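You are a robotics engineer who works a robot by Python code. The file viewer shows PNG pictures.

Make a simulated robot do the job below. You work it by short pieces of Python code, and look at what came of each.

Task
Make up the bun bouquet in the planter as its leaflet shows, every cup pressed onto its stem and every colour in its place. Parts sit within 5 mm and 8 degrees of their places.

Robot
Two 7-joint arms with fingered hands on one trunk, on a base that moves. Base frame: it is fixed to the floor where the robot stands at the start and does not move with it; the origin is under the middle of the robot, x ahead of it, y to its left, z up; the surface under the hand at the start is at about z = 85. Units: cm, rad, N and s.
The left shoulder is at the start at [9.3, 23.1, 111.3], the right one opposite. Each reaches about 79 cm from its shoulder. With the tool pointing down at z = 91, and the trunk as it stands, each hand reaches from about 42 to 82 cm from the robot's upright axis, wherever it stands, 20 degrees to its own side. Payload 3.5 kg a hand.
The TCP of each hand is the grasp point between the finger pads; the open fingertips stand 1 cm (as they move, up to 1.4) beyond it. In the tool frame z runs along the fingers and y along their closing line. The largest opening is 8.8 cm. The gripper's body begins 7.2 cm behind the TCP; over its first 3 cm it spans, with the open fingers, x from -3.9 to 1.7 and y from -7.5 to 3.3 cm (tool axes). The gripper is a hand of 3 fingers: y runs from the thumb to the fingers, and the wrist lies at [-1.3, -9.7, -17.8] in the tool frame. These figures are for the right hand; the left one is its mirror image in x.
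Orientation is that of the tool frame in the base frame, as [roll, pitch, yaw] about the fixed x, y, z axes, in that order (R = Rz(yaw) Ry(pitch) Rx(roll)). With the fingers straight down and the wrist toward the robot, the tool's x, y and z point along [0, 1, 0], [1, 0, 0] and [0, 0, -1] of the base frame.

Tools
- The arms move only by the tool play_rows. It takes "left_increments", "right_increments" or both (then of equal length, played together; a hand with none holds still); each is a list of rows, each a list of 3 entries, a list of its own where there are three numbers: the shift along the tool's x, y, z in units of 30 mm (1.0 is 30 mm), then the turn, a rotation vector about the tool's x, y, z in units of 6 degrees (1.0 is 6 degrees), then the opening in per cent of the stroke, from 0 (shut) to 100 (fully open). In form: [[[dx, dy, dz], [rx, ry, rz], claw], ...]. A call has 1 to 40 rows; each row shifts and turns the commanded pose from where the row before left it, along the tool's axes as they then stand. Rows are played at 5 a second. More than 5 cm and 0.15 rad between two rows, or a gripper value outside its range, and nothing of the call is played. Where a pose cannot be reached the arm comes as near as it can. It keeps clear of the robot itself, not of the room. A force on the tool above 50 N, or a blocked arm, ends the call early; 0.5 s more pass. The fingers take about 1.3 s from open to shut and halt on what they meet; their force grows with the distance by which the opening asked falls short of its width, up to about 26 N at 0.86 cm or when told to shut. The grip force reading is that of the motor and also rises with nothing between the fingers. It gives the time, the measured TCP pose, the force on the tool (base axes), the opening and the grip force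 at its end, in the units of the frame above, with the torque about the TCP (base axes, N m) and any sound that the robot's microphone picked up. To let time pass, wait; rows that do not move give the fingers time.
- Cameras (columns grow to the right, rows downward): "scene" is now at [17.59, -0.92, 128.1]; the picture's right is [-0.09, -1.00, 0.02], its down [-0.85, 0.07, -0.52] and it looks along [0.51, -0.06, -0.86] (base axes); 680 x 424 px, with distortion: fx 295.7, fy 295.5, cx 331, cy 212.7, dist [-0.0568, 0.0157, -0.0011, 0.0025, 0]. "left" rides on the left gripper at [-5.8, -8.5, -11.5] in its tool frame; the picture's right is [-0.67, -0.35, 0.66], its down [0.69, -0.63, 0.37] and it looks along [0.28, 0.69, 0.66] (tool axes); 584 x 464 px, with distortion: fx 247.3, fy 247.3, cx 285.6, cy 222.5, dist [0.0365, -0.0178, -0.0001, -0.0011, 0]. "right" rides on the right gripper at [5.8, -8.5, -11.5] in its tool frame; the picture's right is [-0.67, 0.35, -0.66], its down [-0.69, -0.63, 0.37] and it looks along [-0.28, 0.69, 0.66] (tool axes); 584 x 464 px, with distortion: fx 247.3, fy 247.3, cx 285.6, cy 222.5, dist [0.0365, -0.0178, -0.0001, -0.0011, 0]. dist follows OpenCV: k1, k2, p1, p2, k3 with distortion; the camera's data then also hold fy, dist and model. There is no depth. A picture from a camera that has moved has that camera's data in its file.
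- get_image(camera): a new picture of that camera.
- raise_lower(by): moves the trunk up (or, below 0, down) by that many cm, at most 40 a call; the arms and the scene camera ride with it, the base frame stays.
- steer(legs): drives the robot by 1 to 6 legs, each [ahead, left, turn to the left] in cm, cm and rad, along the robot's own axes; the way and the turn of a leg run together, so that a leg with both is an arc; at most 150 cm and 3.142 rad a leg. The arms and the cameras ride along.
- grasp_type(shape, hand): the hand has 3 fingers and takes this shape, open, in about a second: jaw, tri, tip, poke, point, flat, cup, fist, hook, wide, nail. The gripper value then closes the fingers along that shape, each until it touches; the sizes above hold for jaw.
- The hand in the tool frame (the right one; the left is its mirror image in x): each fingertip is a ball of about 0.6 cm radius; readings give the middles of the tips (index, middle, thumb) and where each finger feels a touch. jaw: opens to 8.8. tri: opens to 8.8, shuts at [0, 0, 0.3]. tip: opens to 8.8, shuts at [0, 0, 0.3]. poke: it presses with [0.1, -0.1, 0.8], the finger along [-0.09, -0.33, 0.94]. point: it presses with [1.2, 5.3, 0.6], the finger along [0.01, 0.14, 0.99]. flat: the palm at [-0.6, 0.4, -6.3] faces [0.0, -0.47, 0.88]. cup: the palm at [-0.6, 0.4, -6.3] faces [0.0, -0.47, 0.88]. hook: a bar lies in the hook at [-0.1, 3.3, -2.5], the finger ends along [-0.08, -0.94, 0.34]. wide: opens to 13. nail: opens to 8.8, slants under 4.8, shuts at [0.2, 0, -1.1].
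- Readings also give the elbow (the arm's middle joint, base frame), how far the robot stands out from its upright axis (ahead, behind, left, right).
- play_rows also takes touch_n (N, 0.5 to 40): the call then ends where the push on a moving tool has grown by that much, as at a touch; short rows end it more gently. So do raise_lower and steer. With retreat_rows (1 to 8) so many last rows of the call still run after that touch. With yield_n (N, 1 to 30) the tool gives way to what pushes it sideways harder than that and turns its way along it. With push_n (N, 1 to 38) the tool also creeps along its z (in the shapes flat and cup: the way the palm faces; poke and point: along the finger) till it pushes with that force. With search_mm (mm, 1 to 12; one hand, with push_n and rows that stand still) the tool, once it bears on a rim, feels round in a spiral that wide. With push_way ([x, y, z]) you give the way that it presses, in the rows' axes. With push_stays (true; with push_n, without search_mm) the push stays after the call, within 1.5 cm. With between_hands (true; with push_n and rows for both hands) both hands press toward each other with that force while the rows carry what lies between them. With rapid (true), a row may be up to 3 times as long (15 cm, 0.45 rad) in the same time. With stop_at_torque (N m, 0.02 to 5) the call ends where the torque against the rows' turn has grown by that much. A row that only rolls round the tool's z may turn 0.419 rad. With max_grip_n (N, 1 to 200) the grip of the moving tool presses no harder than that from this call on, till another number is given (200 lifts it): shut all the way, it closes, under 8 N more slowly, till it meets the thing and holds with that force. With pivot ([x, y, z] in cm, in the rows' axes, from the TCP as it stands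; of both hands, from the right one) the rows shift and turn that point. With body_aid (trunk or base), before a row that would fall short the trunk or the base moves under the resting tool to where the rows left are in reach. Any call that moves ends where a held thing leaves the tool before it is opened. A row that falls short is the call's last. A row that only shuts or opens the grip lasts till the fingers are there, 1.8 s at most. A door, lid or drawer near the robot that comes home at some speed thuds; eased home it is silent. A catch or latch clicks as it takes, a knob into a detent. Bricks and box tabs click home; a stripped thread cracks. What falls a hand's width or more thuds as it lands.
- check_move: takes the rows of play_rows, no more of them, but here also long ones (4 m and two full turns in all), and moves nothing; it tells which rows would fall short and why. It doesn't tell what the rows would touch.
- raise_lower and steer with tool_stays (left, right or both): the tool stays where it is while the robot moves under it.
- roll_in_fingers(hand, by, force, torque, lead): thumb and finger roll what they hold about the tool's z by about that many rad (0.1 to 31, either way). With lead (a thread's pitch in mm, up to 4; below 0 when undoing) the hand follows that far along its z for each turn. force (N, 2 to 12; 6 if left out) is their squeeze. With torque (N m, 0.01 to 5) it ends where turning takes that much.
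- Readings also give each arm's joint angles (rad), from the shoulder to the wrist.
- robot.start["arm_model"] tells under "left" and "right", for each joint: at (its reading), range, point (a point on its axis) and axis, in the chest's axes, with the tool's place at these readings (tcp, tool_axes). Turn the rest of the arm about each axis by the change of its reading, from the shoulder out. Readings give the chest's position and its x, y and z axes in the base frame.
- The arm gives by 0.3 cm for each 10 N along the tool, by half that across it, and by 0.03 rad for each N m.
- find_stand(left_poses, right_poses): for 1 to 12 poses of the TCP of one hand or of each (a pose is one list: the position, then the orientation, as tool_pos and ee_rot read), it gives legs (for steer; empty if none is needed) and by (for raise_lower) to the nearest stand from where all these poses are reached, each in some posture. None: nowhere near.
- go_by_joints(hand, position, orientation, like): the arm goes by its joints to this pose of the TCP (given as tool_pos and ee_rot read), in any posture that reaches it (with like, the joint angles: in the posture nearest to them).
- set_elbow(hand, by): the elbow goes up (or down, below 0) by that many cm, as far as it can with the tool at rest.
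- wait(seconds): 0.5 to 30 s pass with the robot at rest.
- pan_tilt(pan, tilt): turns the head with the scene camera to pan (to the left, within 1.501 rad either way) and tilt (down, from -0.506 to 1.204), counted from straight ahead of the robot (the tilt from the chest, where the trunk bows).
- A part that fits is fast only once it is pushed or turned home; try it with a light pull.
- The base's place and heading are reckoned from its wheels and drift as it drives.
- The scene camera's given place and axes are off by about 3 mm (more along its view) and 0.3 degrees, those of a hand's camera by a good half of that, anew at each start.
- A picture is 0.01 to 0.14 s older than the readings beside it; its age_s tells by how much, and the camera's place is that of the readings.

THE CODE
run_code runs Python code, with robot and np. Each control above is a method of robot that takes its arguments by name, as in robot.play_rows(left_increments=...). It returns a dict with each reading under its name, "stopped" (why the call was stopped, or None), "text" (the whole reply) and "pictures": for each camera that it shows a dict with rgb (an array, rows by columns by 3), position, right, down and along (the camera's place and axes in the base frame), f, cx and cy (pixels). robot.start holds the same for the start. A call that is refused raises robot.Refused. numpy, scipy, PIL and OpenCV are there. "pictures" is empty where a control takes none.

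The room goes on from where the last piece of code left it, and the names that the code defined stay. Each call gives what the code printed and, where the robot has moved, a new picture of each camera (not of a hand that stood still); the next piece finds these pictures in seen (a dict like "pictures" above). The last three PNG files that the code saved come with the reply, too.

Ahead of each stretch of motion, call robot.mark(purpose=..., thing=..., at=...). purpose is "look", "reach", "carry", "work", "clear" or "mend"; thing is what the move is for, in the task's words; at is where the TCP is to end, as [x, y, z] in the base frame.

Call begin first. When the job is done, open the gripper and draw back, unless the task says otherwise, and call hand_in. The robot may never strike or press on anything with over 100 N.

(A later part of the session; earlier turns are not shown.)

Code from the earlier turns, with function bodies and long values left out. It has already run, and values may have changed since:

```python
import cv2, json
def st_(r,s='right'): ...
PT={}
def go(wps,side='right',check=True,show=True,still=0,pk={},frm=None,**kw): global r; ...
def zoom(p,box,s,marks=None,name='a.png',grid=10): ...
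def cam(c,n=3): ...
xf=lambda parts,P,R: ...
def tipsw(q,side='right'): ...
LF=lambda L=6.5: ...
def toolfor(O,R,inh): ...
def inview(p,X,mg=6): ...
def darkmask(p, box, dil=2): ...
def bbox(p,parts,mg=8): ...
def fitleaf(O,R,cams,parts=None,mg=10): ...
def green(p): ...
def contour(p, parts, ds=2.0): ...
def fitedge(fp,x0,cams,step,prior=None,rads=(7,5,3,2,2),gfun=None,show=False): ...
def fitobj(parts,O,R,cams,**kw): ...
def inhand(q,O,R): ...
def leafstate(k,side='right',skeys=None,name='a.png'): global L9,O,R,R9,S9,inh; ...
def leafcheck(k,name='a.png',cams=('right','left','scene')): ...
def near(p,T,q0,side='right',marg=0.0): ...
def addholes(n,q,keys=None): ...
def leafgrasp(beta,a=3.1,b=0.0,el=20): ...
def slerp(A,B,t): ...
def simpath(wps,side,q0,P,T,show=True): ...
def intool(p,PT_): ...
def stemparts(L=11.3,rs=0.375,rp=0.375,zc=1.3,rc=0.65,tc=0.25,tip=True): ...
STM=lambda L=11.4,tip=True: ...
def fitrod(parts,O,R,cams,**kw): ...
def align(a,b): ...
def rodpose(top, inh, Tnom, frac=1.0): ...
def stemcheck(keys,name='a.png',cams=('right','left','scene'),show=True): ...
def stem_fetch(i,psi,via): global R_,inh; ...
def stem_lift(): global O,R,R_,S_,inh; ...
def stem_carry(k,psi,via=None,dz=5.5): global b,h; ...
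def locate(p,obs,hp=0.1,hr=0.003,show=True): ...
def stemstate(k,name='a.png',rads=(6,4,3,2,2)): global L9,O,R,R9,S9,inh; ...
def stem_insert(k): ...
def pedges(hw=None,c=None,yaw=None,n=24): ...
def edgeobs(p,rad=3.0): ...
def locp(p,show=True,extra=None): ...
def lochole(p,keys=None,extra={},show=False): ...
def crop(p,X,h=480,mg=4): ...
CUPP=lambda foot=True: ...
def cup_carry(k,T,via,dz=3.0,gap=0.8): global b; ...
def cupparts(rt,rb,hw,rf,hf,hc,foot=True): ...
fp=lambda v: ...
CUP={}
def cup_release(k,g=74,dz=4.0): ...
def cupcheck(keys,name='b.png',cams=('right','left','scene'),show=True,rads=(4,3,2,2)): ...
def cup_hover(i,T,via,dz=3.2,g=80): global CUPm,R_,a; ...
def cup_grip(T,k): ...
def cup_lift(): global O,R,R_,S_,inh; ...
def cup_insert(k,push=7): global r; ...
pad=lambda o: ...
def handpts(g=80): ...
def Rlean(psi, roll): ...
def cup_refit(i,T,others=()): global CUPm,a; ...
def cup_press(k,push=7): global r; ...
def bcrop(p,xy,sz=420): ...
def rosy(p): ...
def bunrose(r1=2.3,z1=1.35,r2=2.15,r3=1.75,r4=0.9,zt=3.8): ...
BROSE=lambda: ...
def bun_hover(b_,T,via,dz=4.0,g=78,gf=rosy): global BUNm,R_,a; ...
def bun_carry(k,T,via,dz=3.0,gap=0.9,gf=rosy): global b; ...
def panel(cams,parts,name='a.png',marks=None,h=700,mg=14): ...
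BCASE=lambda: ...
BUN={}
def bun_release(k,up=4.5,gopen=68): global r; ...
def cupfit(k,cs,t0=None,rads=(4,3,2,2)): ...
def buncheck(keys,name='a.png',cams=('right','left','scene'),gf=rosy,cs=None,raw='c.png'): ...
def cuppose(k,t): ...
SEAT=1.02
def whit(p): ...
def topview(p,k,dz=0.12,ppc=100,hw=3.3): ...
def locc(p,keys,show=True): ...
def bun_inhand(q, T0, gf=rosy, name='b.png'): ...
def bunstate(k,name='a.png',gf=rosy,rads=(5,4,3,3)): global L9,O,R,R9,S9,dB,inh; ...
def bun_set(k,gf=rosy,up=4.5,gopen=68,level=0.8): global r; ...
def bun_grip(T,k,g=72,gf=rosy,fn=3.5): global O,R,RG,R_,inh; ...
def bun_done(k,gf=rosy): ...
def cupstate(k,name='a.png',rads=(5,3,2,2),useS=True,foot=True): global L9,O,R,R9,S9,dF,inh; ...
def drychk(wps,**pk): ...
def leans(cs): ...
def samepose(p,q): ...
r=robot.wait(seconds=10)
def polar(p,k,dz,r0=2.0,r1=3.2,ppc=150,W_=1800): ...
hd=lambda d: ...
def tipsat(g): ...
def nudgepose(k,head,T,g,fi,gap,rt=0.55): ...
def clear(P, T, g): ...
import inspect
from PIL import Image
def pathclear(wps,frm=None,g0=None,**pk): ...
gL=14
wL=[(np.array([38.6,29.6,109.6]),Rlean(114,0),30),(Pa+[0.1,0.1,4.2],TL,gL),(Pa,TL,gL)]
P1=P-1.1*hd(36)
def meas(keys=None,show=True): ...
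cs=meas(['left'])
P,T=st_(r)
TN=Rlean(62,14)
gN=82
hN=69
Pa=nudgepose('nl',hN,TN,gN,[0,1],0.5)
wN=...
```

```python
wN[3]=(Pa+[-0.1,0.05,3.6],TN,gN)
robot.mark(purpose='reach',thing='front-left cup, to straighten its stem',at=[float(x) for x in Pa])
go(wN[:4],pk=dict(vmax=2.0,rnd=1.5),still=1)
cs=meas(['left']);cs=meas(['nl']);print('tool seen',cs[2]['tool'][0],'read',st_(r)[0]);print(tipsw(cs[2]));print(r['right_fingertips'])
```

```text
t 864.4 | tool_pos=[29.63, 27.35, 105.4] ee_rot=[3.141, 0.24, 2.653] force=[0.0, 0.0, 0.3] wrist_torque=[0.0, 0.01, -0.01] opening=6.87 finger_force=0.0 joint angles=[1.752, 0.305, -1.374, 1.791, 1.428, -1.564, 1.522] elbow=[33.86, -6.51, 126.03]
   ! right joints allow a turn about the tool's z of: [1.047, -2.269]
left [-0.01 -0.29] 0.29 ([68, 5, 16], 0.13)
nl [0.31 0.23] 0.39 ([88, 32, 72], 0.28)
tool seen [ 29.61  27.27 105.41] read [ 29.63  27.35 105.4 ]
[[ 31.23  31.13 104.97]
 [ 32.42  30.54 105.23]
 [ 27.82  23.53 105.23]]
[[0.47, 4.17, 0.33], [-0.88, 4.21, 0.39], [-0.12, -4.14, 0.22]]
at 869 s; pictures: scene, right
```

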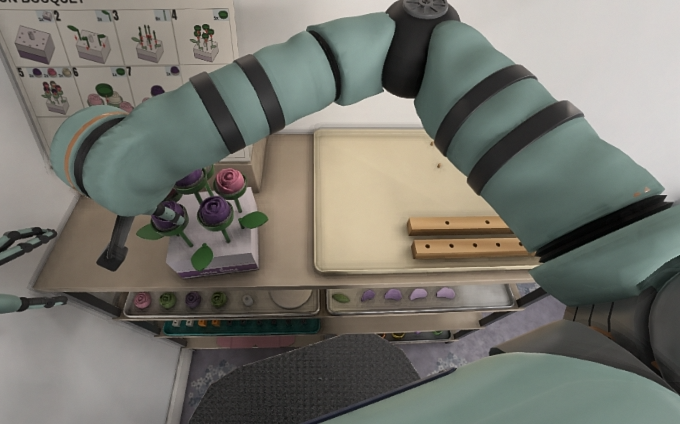

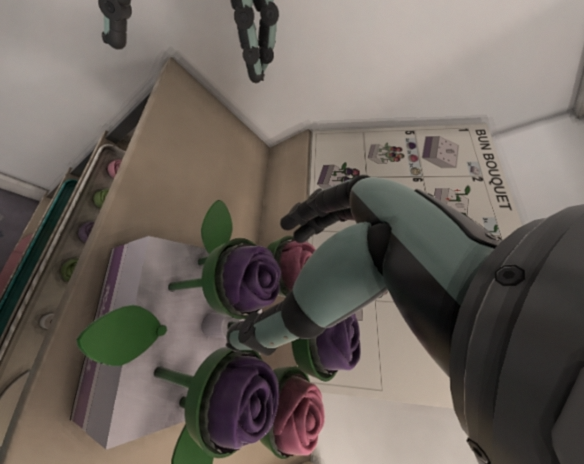

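```python
P,T=st_(r);Pa=P+[-0.13,-0.06,-3.62];Pe=Pa-0.92*hd(60)
print(clear(Pa+[-0.02,-0.08,0],T,gN),clear(Pe+[-0.02,-0.08,0],T,gN))
go([(Pa,T,gN)],pk=dict(vmax=1.0),show=False)
robot.mark(purpose='work',thing='front-left cup, straighten its stem',at=[float(x) for x in Pe])
go([(Pe,T,gN)],pk=dict(vmax=0.25,ease=False),still=1)
cs=meas(['nl']);print(tipsw(cs[2]))
panel(cs,xf(CUPP(False),*CUP['nl']),'a.png',mg=14)
```

```text
{'right': 7.39, 'far': 6.85, 'left': 0.73, 'nr': 1.57, 'nl': 0.42, 'ctr': 3.43} {'right': 7.49, 'far': 6.85, 'left': 1.03, 'nr': 1.48, 'nl': -0.37, 'ctr': 3.43}
t 874.3 | tool_pos=[28.98, 26.5, 101.84] ee_rot=[-3.139, 0.24, 2.648] force=[-0.1, 0.1, -0.2] wrist_torque=[0.02, 0.02, 0.0] opening=6.87 finger_force=0.0 joint angles=[1.693, 0.29, -1.429, 1.824, 1.337, -1.559, 1.583] elbow=[34.21, -6.29, 124.48]
   ! right joints allow a turn about the tool's z of: [1.047, -2.269]
nl [-0.03 -0.21] 0.21 ([90, 17, 81], 0.29)
[[ 30.58  30.35 101.41]
 [ 31.81  29.68 101.75]
 [ 27.03  22.65 101.76]]
at 877 s; pictures: scene, right, a.png
```

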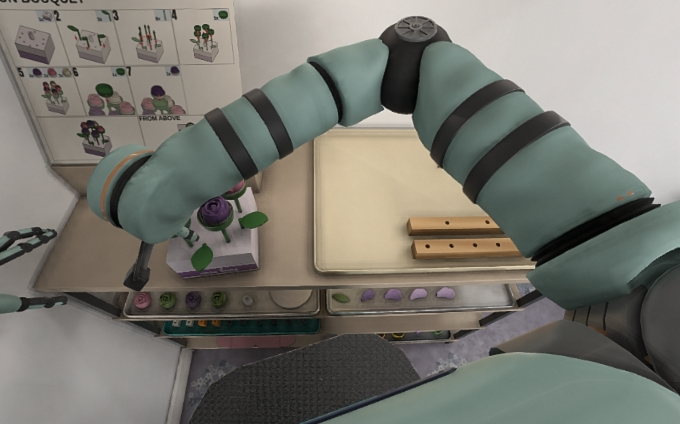

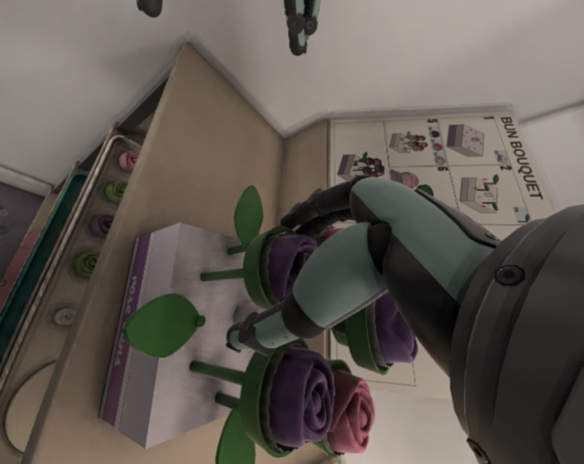

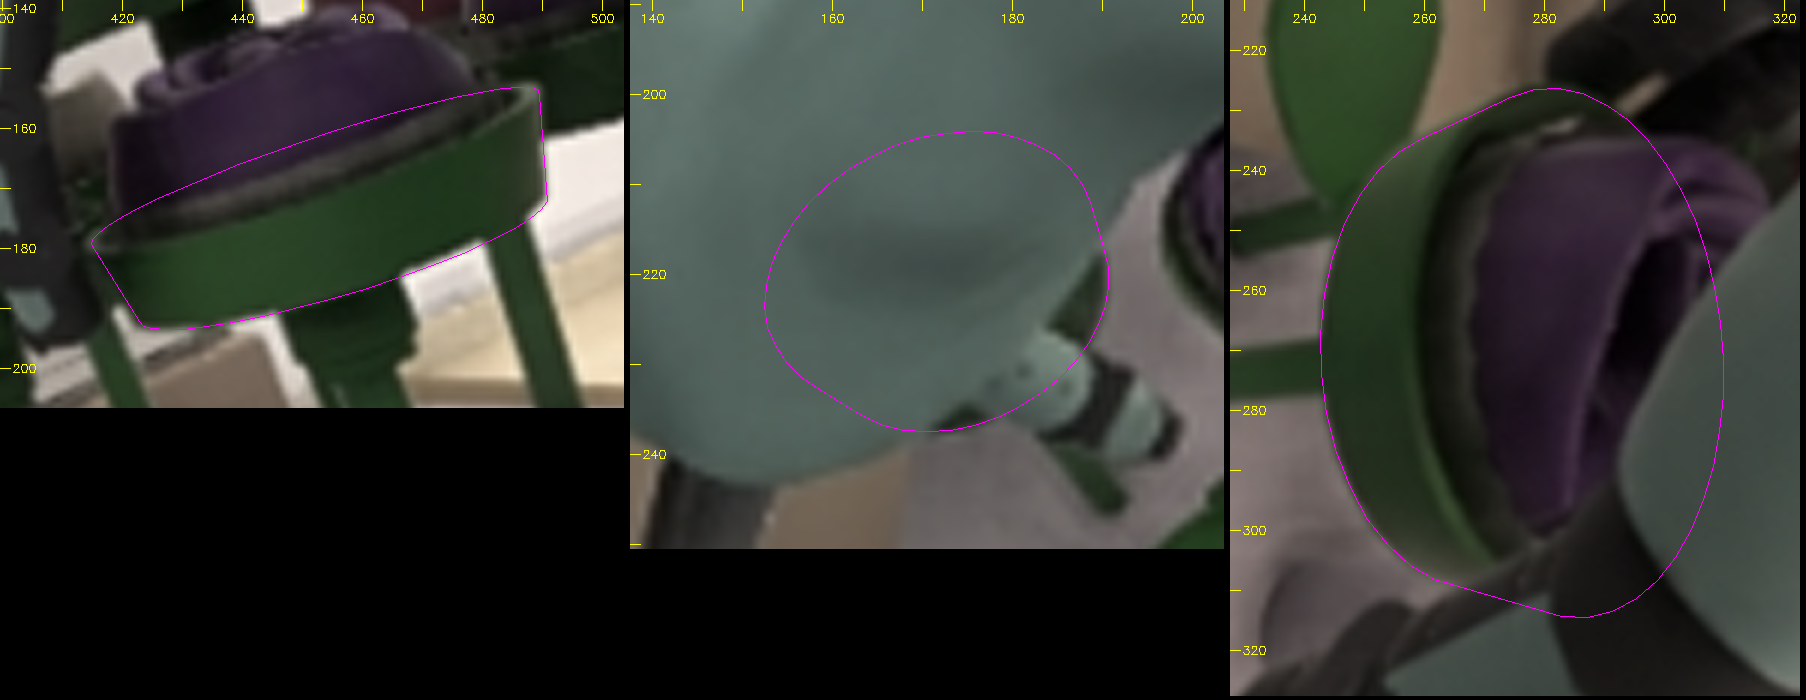

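```python
P,T=st_(r)
TR=Rlean(28,0);gR=84;hR=238
Pa=nudgepose('right',hR,TR,gR,2,0.65,rt=0.62);print(Pa,clear(Pa,TR,gR));Pe=nudgepose('right',hR,TR,gR,2,-0.55,rt=0.62);print(Pe,clear(Pe,TR,gR))
wR=[(P+0.5*hd(65)+[0,0,0.8],T,gN),(P+0.4*hd(75)+[0,0,5.0],T,gN),(np.array([29.0,21.5,108.6]),Rlean(45,8),gR),(np.array([34.0,16.5,108.2]),Rlean(32,2),gR),(Pa+[0,0,3.8],TR,gR),(Pa,TR,gR)]
for i in range(1,len(wR)):
    print(i,pathclear([wR[i]],frm=wR[i-1][:2],g0=wR[i-1][2]))
print(pathclear(wR,rnd=2.5));print(drychk(wR+[(Pe,TR,gR)],vmax=2.0,rnd=2.5))
```

```text
[ 38.97  17.31 101.72] {'right': 0.55, 'far': 2.04, 'left': 8.2, 'nr': 2.58, 'nl': 8.44, 'ctr': 4.04}
[ 39.61  18.33 101.72] {'right': -0.64, 'far': 1.42, 'left': 7.78, 'nr': 2.27, 'nl': 7.84, 'ctr': 3.48}
1 {'right': 7.62, 'far': 7.02, 'left': 1.32, 'nr': 1.84, 'nl': 0.95, 'ctr': 3.75}
2 {'right': 6.28, 'far': 7.23, 'left': 3.31, 'nr': 3.6, 'nl': 2.53, 'ctr': 0.52}
3 {'right': 3.24, 'far': 5.77, 'left': 5.85, 'nr': 4.07, 'nl': 3.97, 'ctr': -0.25}
4 {'right': 1.91, 'far': 3.33, 'left': 8.54, 'nr': 3.76, 'nl': 9.15, 'ctr': 2.43}
5 {'right': 0.52, 'far': 2.04, 'left': 8.2, 'nr': 2.58, 'nl': 8.44, 'ctr': 4.04}
{'right': 0.53, 'far': 2.04, 'left': 1.01, 'nr': 1.61, 'nl': 0.45, 'ctr': -0.27}
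(16, 'every row is in reach\nright fingertips at the last pose, as now bent (base frame): [[43.0, 20.7, 101.4], [43.7, 19.5, 101.4], [35.8, 16.2, 101.4]]')
at 879 s; pictures: scene
```

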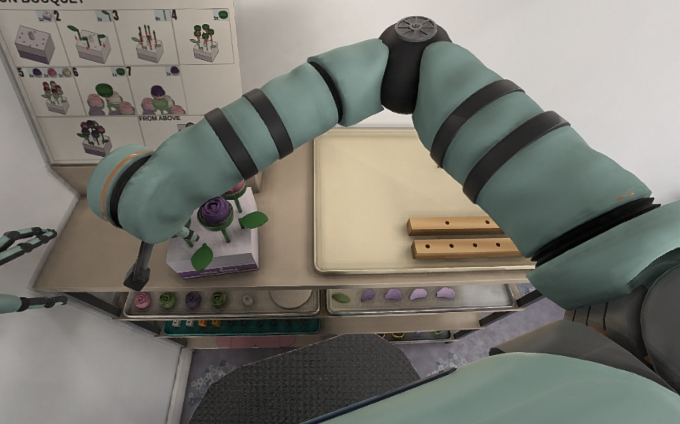

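```python
wR=[(P+0.5*hd(65)+[0,0,0.8],T,gN),(P+0.4*hd(75)+[0,0,7.0],T,gN),(np.array([29.6,22.5,111.4]),Rlean(48,8),gR),(np.array([35.0,17.0,110.8]),Rlean(33,2),gR),(Pa+[0,0,3.8],TR,gR)]
c=pathclear(wR,rnd=2.5);print(c)
assert c['ctr']>1.3
robot.mark(purpose='reach',thing='right cup, to straighten its stem',at=[float(x) for x in Pa])
go(wR,pk=dict(vmax=2.5,rnd=2.5),still=1)
cs=meas(['nl']);cs=meas(['right']);print('tool seen',cs[2]['tool'][0],'read',st_(r)[0]);print(tipsw(cs[2]));print(r['right_fingertips'])
```

```text
{'right': 1.91, 'far': 3.33, 'left': 1.01, 'nr': 1.61, 'nl': 0.45, 'ctr': 2.07}
t 882.4 | tool_pos=[38.98, 17.12, 105.47] ee_rot=[3.137, -0.001, 2.062] force=[-0.1, -1.3, 0.1] wrist_torque=[-0.02, -0.01, 0.02] opening=7.06 finger_force=0.0 joint angles=[1.677, 0.656, -1.4, 1.925, 1.478, -1.599, 1.972] elbow=[36.24, -16.68, 127.36]
   ! right joints allow a turn about the tool's z of: [1.222, -2.618]
nl [ 0.02 -0.25] 0.26 ([90, 32, 26], 0.26)
right [-0.25 -0.38] 0.46 ([39, 30, 57], 0.16)
tool seen [ 39.01  17.23 105.49] read [ 38.98  17.12 105.47]
[[ 42.58  19.77 105.24]
 [ 43.2   18.45 105.25]
 [ 35.1   15.2  105.38]]
[[0.57, 4.34, 0.28], [-0.89, 4.27, 0.27], [0.05, -4.4, 0.09]]
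at 889 s; pictures: scene, right
```

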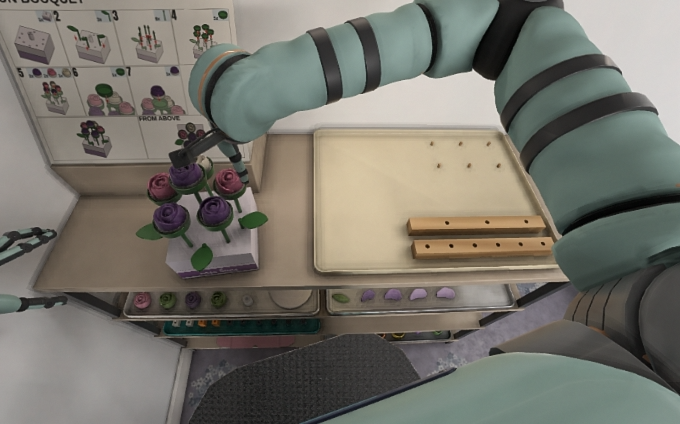

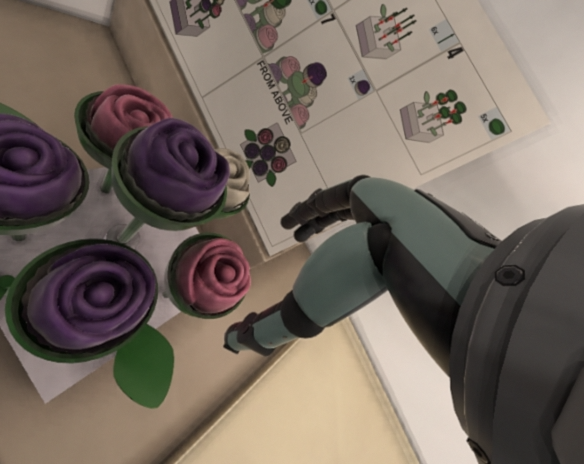

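```python
P,T=st_(r);Pa=P+[0.0,0.03,-3.85];Pe=Pa-1.12*hd(238)
go([(Pa,T,gR)],pk=dict(vmax=1.2),show=False)
robot.mark(purpose='work',thing='right cup, straighten its stem',at=[float(x) for x in Pe])
go([(Pe,T,gR)],pk=dict(vmax=0.28,ease=False),still=1)
cs=meas(['right']);print(tipsw(cs[2]))
panel(cs,xf(CUPP(False),*CUP['right']),'a.png',mg=14)
```

```text
t 893.7 | tool_pos=[39.44, 18.08, 101.69] ee_rot=[3.137, -0.001, 2.064] force=[-0.6, -0.4, 0.0] wrist_torque=[-0.01, 0.0, -0.04] opening=7.06 finger_force=0.0 joint angles=[1.604, 0.6, -1.435, 1.869, 1.367, -1.557, 1.967] elbow=[36.46, -15.77, 124.44]
   ! right joints allow a turn about the tool's z of: [1.222, -2.793]
right [0.06 0.03] 0.07 ([38, 25, 51], 0.46)
[[ 43.12  20.63 101.25]
 [ 43.74  19.31 101.24]
 [ 35.64  16.08 101.3 ]]
at 896 s; pictures: scene, right, a.png
```

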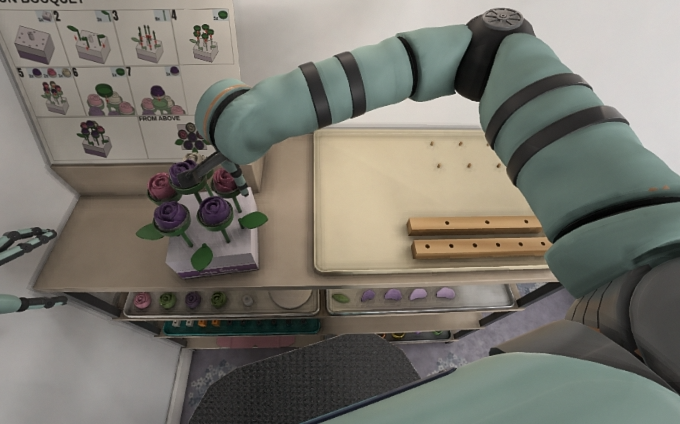

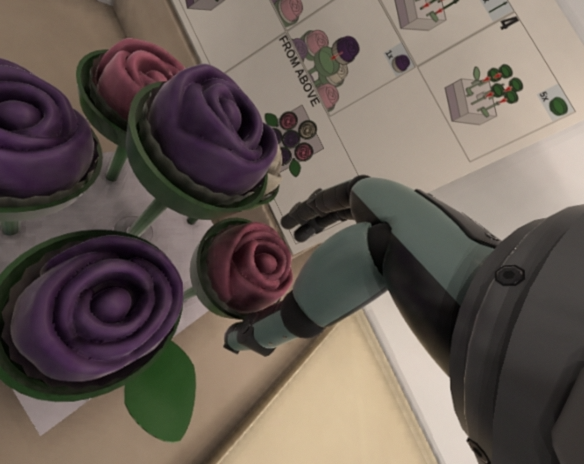

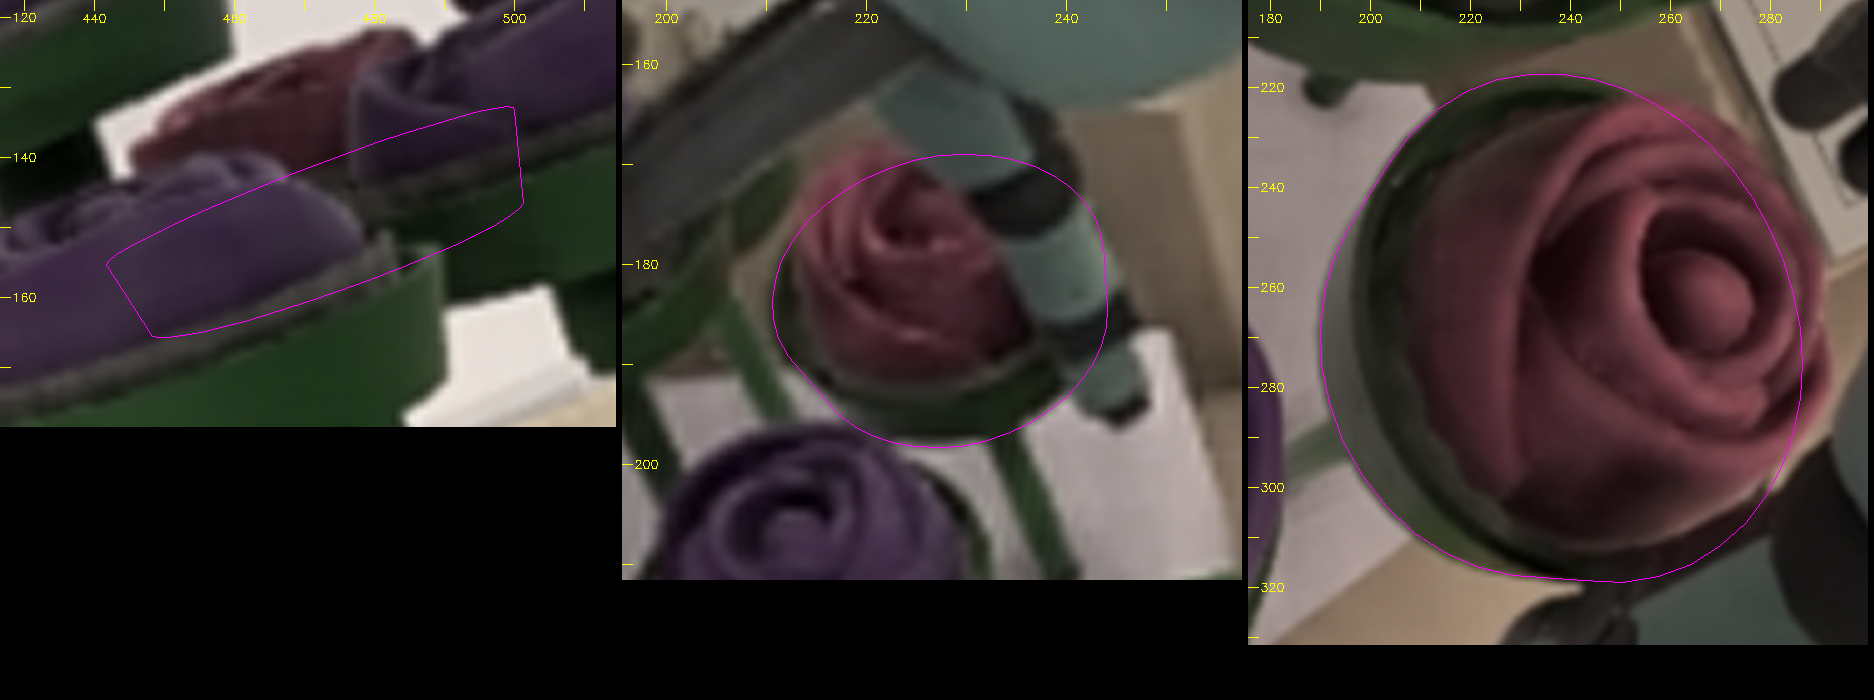

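```python
P,T=st_(r);P0=np.array(Pe);Pe2=P-0.17*hd(238)
go([(Pe2,T,gR)],pk=dict(vmax=0.2,ease=False),still=1,show=False)
cs=meas(['right'])
P,T=st_(r);Pu=P+0.9*hd(238)+[0,0,7.5]
robot.mark(purpose='clear',thing='right cup',at=[float(x) for x in Pu])
w=[(P+0.8*hd(238)+[0,0,0.5],T,gR),(Pu,T,gR)];print(pathclear(w,rnd=0.6))
go(w,pk=dict(vmax=1.6,rnd=0.6),still=1)
cs=meas(['right'])
```

```text
right [0.13 0.14] 0.19 ([39, 24, 49], 0.38)
{'right': 0.59, 'far': 1.71, 'left': 7.94, 'nr': 2.43, 'nl': 8.36, 'ctr': 3.86}
t 903.0 | tool_pos=[39.07, 17.5, 109.13] ee_rot=[3.137, -0.001, 2.064] force=[0.0, -0.2, -0.2] wrist_torque=[0.02, 0.02, 0.0] opening=7.06 finger_force=0.0 joint angles=[1.744, 0.675, -1.361, 1.909, 1.578, -1.623, 1.944] elbow=[35.89, -16.71, 129.63]
   ! right joints allow a turn about the tool's z of: [1.396, -2.443]
right [0.15 0.17] 0.23 ([39, 29, 50], 0.2)
at 905 s; pictures: scene, right
```

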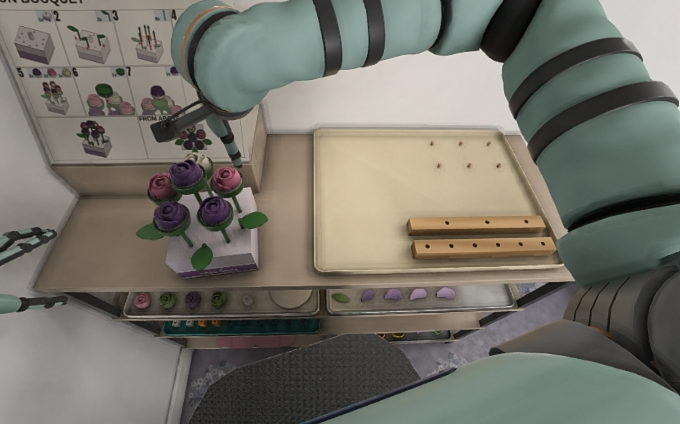

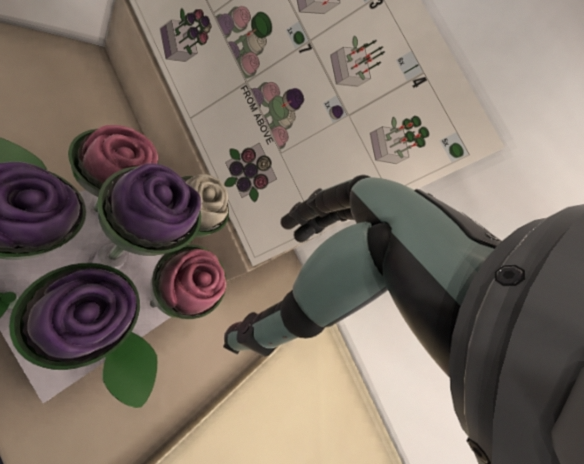

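```python
cs=[locp(cam('left',5)),locp(cam('scene',5)),locc(cam('right',5),list(CUP))]
L=leans(cs)
for k in L: print(k,np.round(L[k],2),'%.2f'%np.hypot(*L[k]))
panel(cs,sum([xf(CUPP(False),*CUP[k]) for k in CUP],[]),'a.png',mg=8)
print({k:(np.round(v[0]-PT['H'+k],2)) for k,v in BUN.items()})
```

```text
locp left [9, 8, 13, 8] d [ 0.08 -0.01  0.01] [-0.13  0.04  0.02] res 0.12
locp scene [2, 4, 11, 10] d [ 0.01  0.02 -0.01] [-0.04  0.02 -0.1 ] res 0.12
locc [-0.03 -0.12  0.21] [-0.   -0.01 -0.01] ([297], 0.17)
right [0.15 0.18] 0.23
far [0.23 0.22] 0.32
left [-0.09 -0.32] 0.33
nl [ 0.32 -0.22] 0.39
nr [ 0.29 -0.29] 0.41
ctr [ 0.31 -0.31] 0.44
{'right': array([-0.1 , -0.37,  7.97]), 'far': array([-0.08,  0.1 ,  7.96]), 'left': array([ 0.38, -0.04,  7.93]), 'nr': array([ 0.21, -0.04,  8.08]), 'nl': array([0.2 , 0.2 , 8.01]), 'ctr': array([ 0.46, -0.16,  9.09])}
at 910 s; pictures: a.png
```

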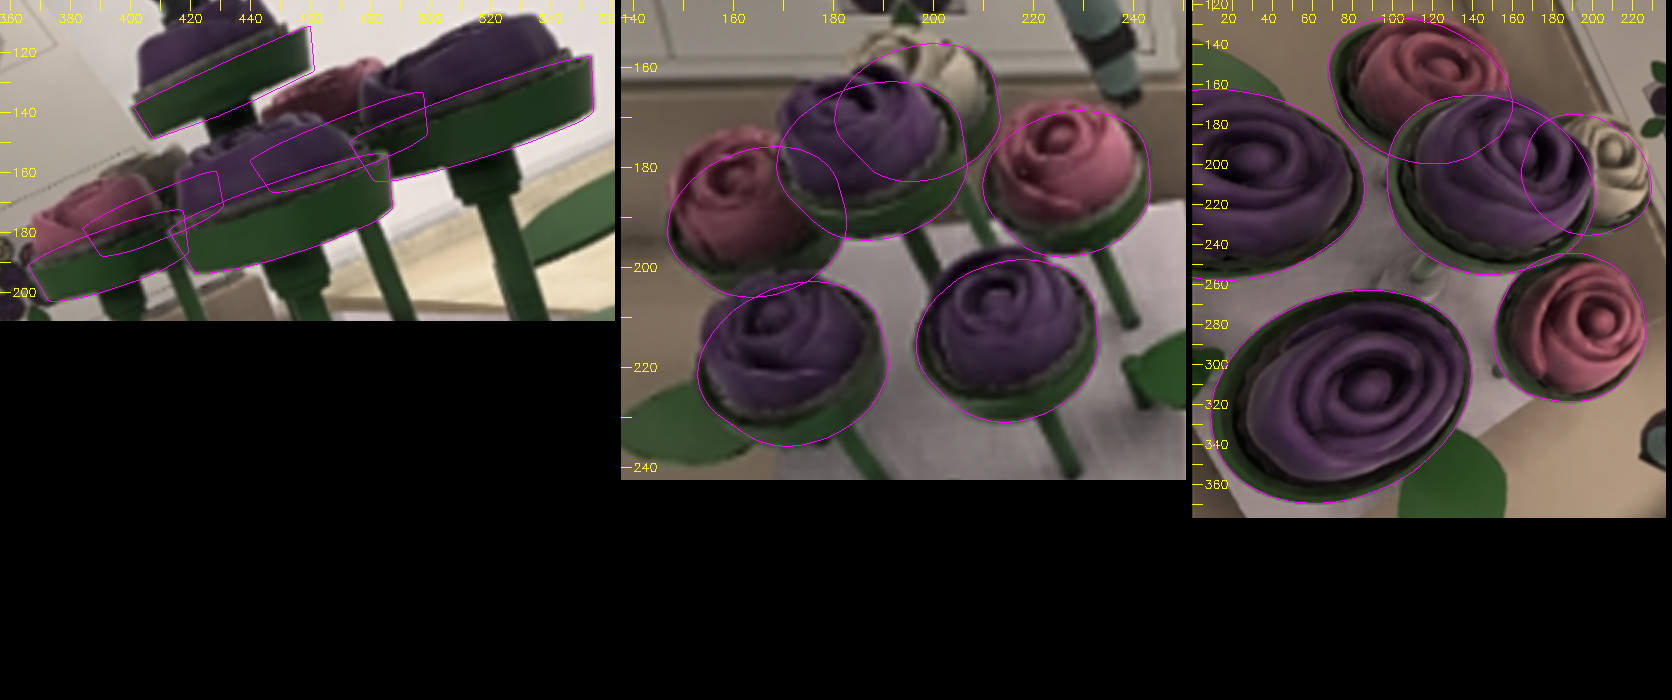

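```python
rc=cs[2]
def samepose(p,q):
    o=dict(p)
    for k in ('position','right','down','along'): o[k]=q[k]
    return o
cl,csn=cs[0],cs[1]
def snap(n=4):
    return [samepose(cam('left',n),cl),samepose(cam('scene',n),csn),samepose(cam('right',n),rc)]
for i in range(3):
    rr=robot.wait(seconds=8)
    c3=snap();L=leans(c3)
    print('t %.0f'%rr.get('time',rr.get('t',0)),' '.join('%s(%.2f,%.2f)'%(k,*L[k]) for k in L))
```

```text
t 920 right(0.15,0.17) far(0.23,0.22) left(-0.10,-0.31) nl(0.32,-0.22) nr(0.29,-0.29) ctr(0.31,-0.31)
t 931 right(0.15,0.18) far(0.23,0.22) left(-0.10,-0.31) nl(0.31,-0.22) nr(0.29,-0.29) ctr(0.31,-0.30)
t 942 right(0.15,0.17) far(0.23,0.22) left(-0.10,-0.31) nl(0.32,-0.22) nr(0.29,-0.29) ctr(0.32,-0.29)
at 944 s; pictures: scene
```

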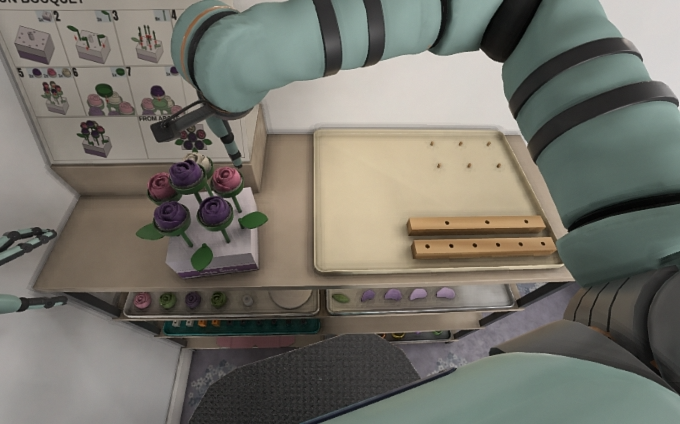

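```python
c3=snap(6)
old={c:np.array(Image.open(f'/tmp/now_{c}.png')) for c in ('left','scene')}
ims=[]
for c,p,bx in (('left',c3[0],(350,90,584,270)),('scene',c3[1],(125,140,280,280))):
    new=np.array(Image.fromarray(p['rgb']).resize((p['rgb'].shape[1]*2,p['rgb'].shape[0]*2),Image.LANCZOS))
    a=old[c][bx[1]*2:bx[3]*2,bx[0]*2:bx[2]*2].astype(float).mean(2);b=new[bx[1]*2:bx[3]*2,bx[0]*2:bx[2]*2].astype(float).mean(2)
    a*=b.mean()/a.mean()
    o=np.clip(255*(np.stack([a,b,b],-1)/255)**0.6,0,255).astype(np.uint8);s=840/o.shape[0]
    ims.append(cv2.resize(o,None,fx=s,fy=s,interpolation=cv2.INTER_CUBIC)[:840])
Image.fromarray(np.concatenate(ims,1)[:,:1990]).save('a.png')
tv=[topview(c3[2],k) for k in ('nl','ctr','nr')];tv2=[topview(c3[1],k) for k in ('nl','ctr','nr')]
Image.fromarray(np.concatenate([np.concatenate(tv,1),np.concatenate(tv2,1)],0)).save('b.png')
tv=[topview(c3[2],k) for k in ('left','far','right')];tv2=[topview(c3[1],k) for k in ('left','far','right')]
Image.fromarray(np.concatenate([np.concatenate(tv,1),np.concatenate(tv2,1)],0)).save('c.png')
```

```text
at 949 s; pictures: a.png, b.png, c.png
```

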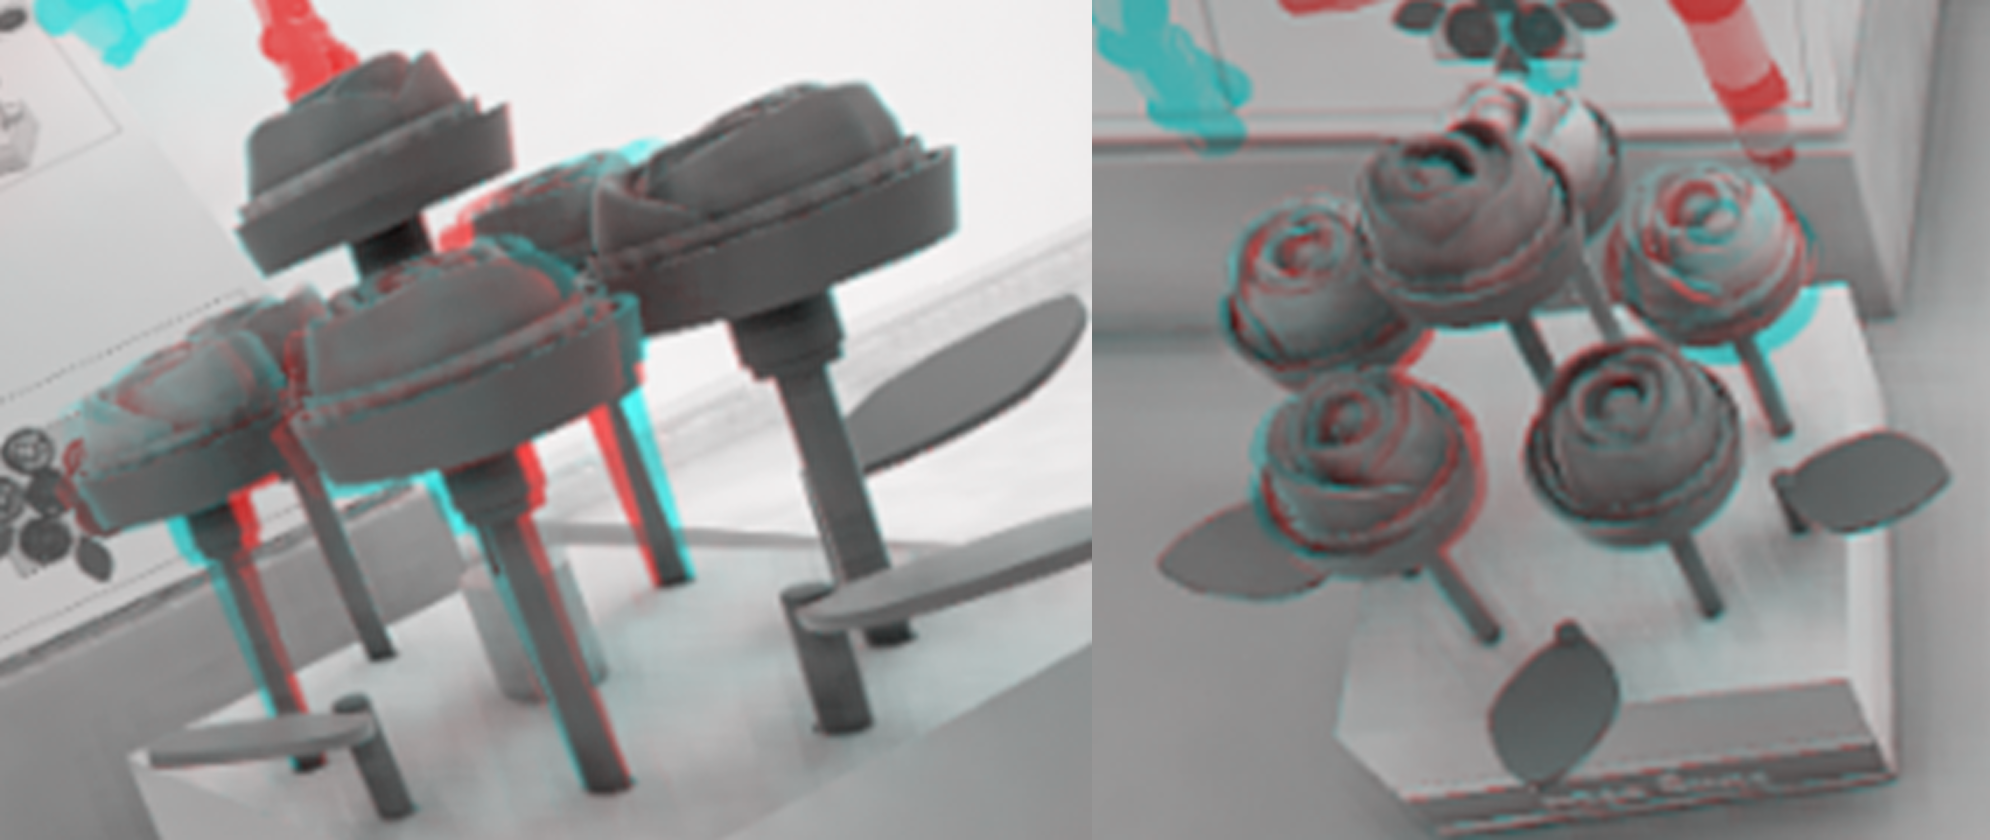

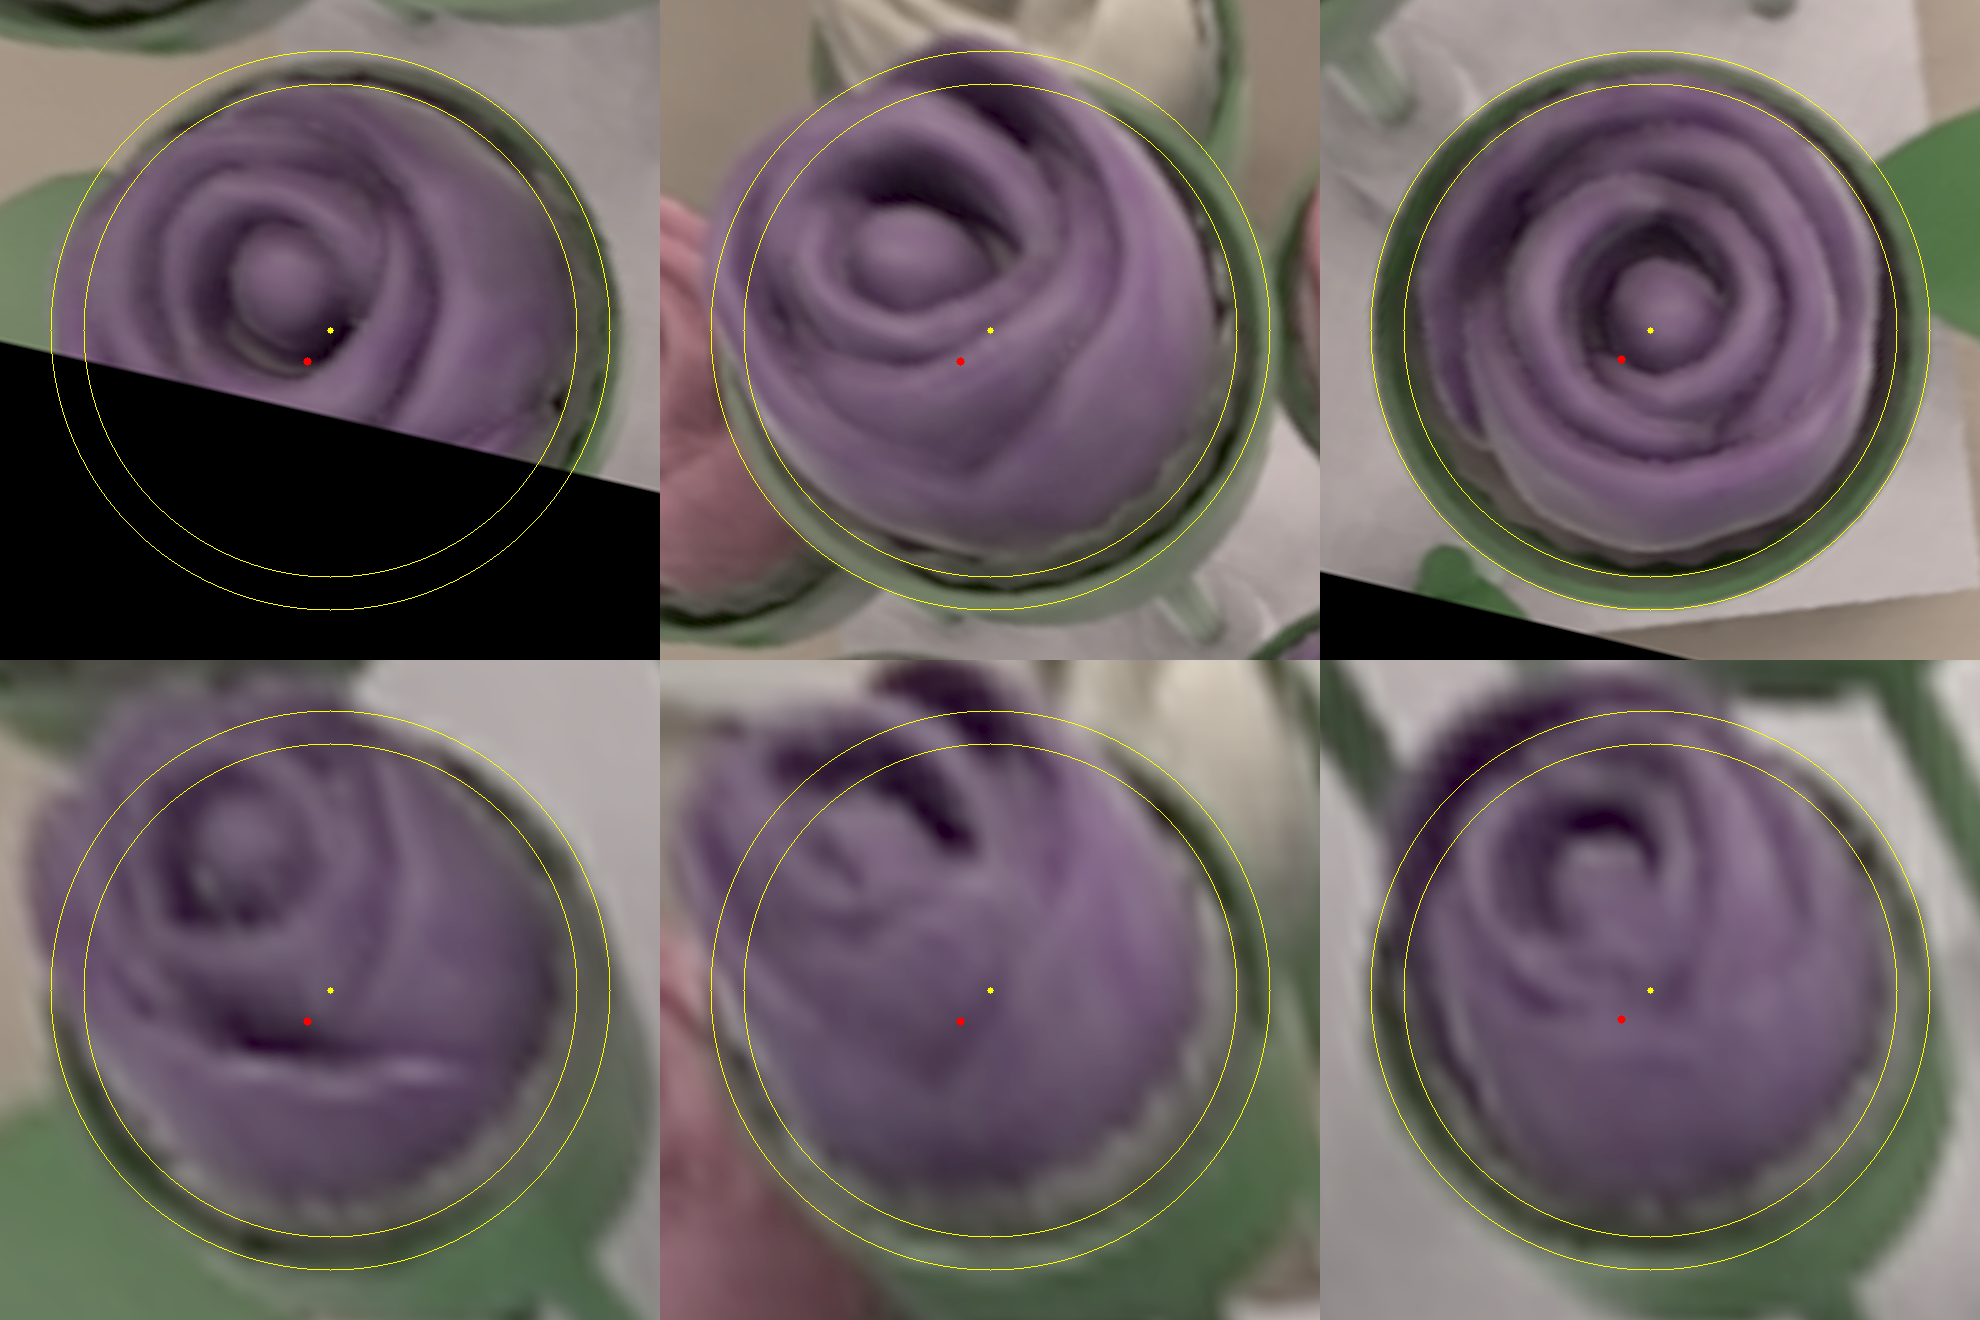

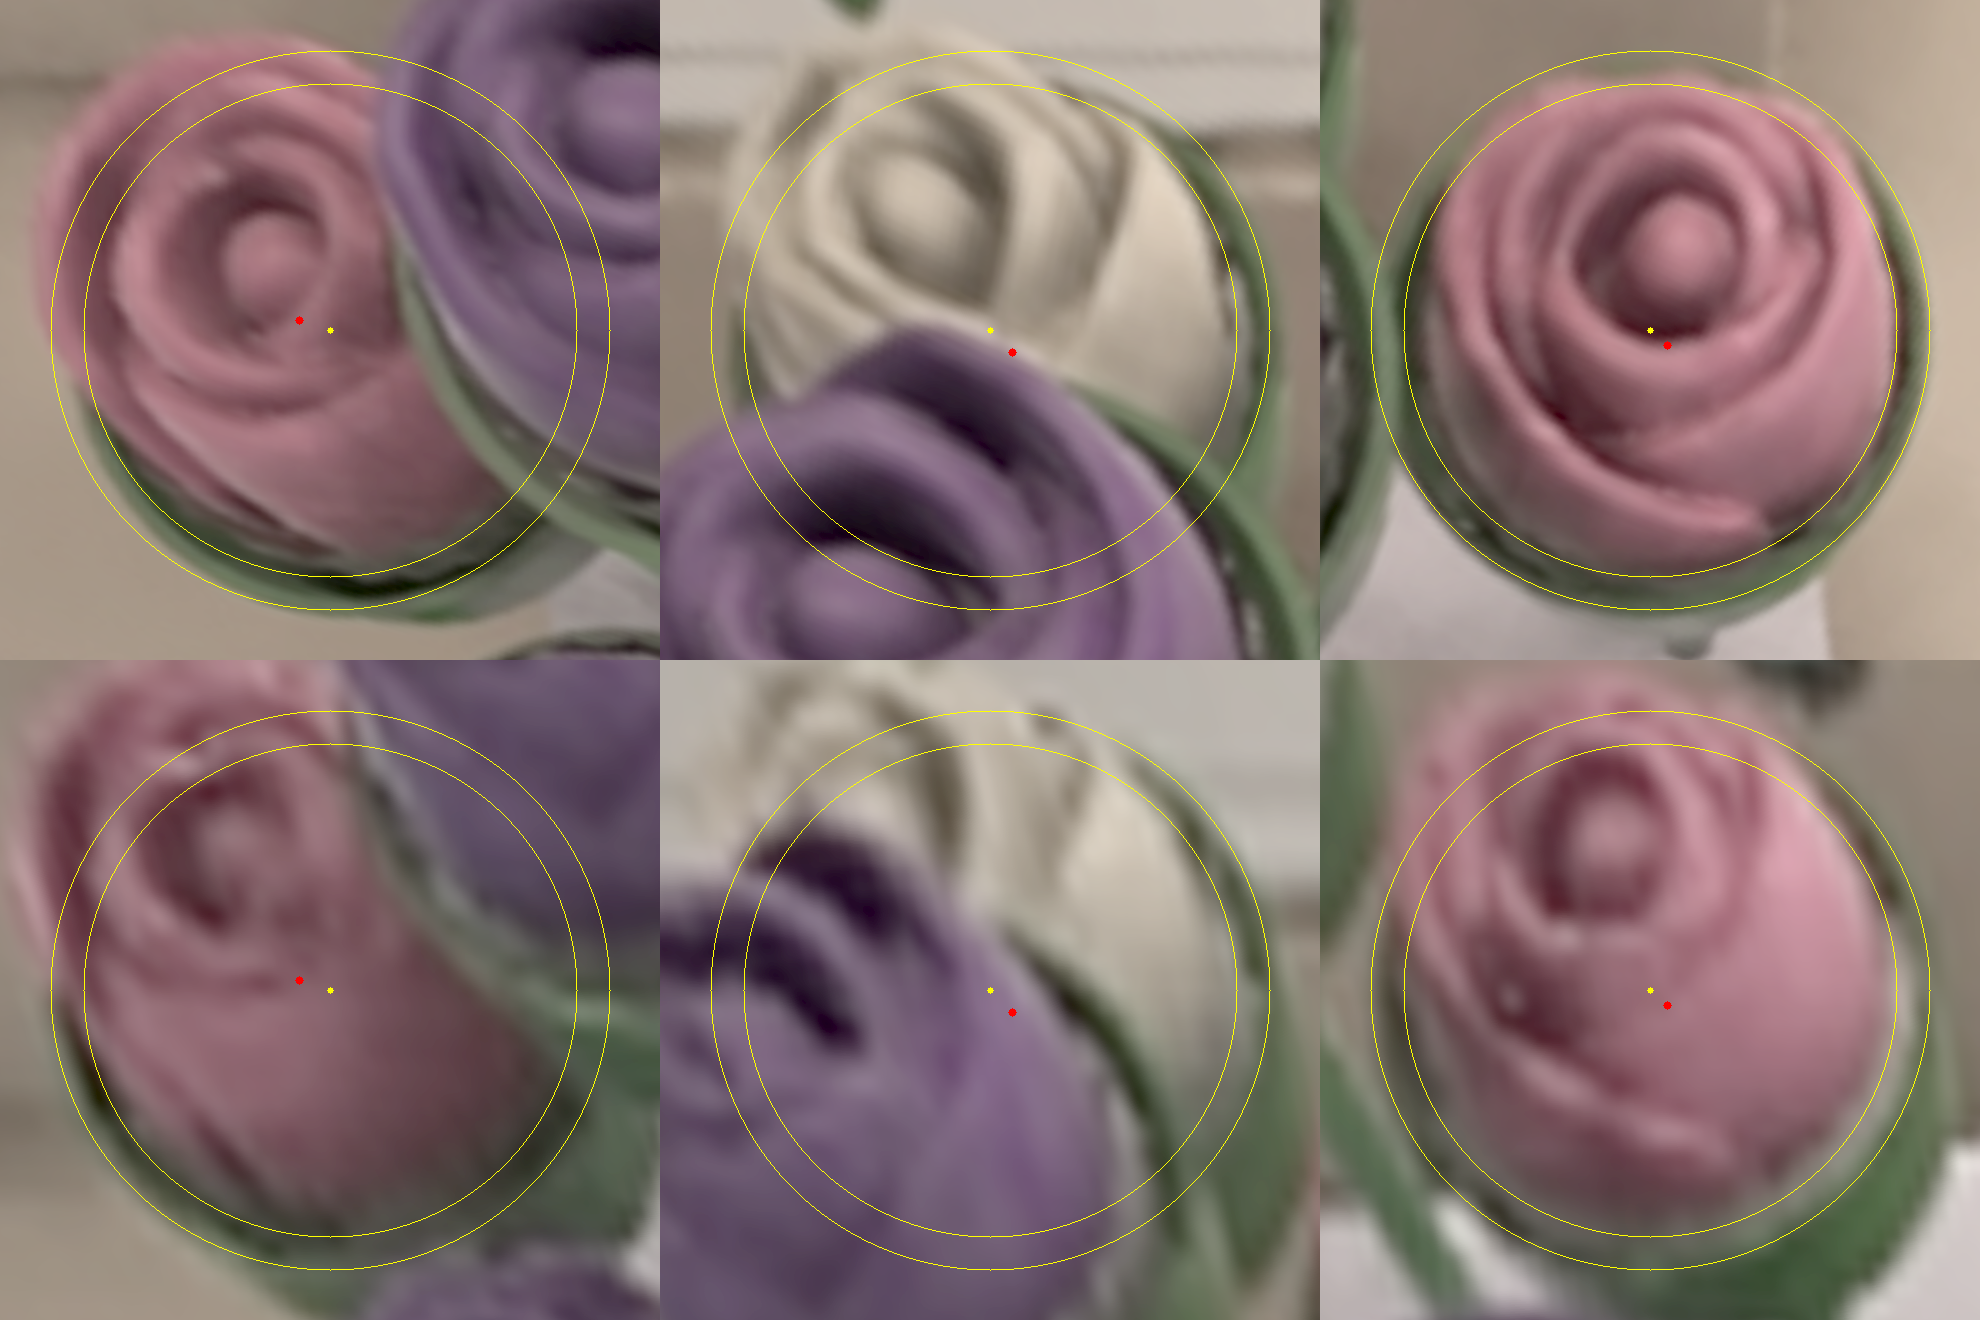

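```python
Image.fromarray(np.concatenate([polar(c3[2],k,0.12) for k in ('ctr','nr','nl')]+[polar(c3[1],k,0.12) for k in ('ctr','nr','nl')],0)).save('a.png')
Image.fromarray(np.concatenate([polar(c3[2],k,0.0) for k in ('ctr','nr','nl')]+[polar(c3[1],k,0.0) for k in ('ctr','nr','nl')],0)).save('b.png')
ims=[]
for k in ('ctr','nr','nl'):
    ps=xf(CUPP(False),*CUP[k])+xf(BCASE(),CUP[k][0]-SEAT*CUP[k][1][:,2],CUP[k][1]);bx=bbox(c3[0],ps,8)
    s=max(2,int(640/(bx[2]-bx[0])));o=zoom(c3[0],bx,s,None,None);o=(255*(o/255.)**0.6).astype(np.uint8);ims.append(np.pad(o,((0,max(0,500-o.shape[0])),(0,6),(0,0)))[:500])
Image.fromarray(np.concatenate(ims,1)[:,:1960]).save('c.png')
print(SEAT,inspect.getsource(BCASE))
```

```text
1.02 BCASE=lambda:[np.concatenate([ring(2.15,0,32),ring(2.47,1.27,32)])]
at 949 s; pictures: a.png, b.png, c.png
```

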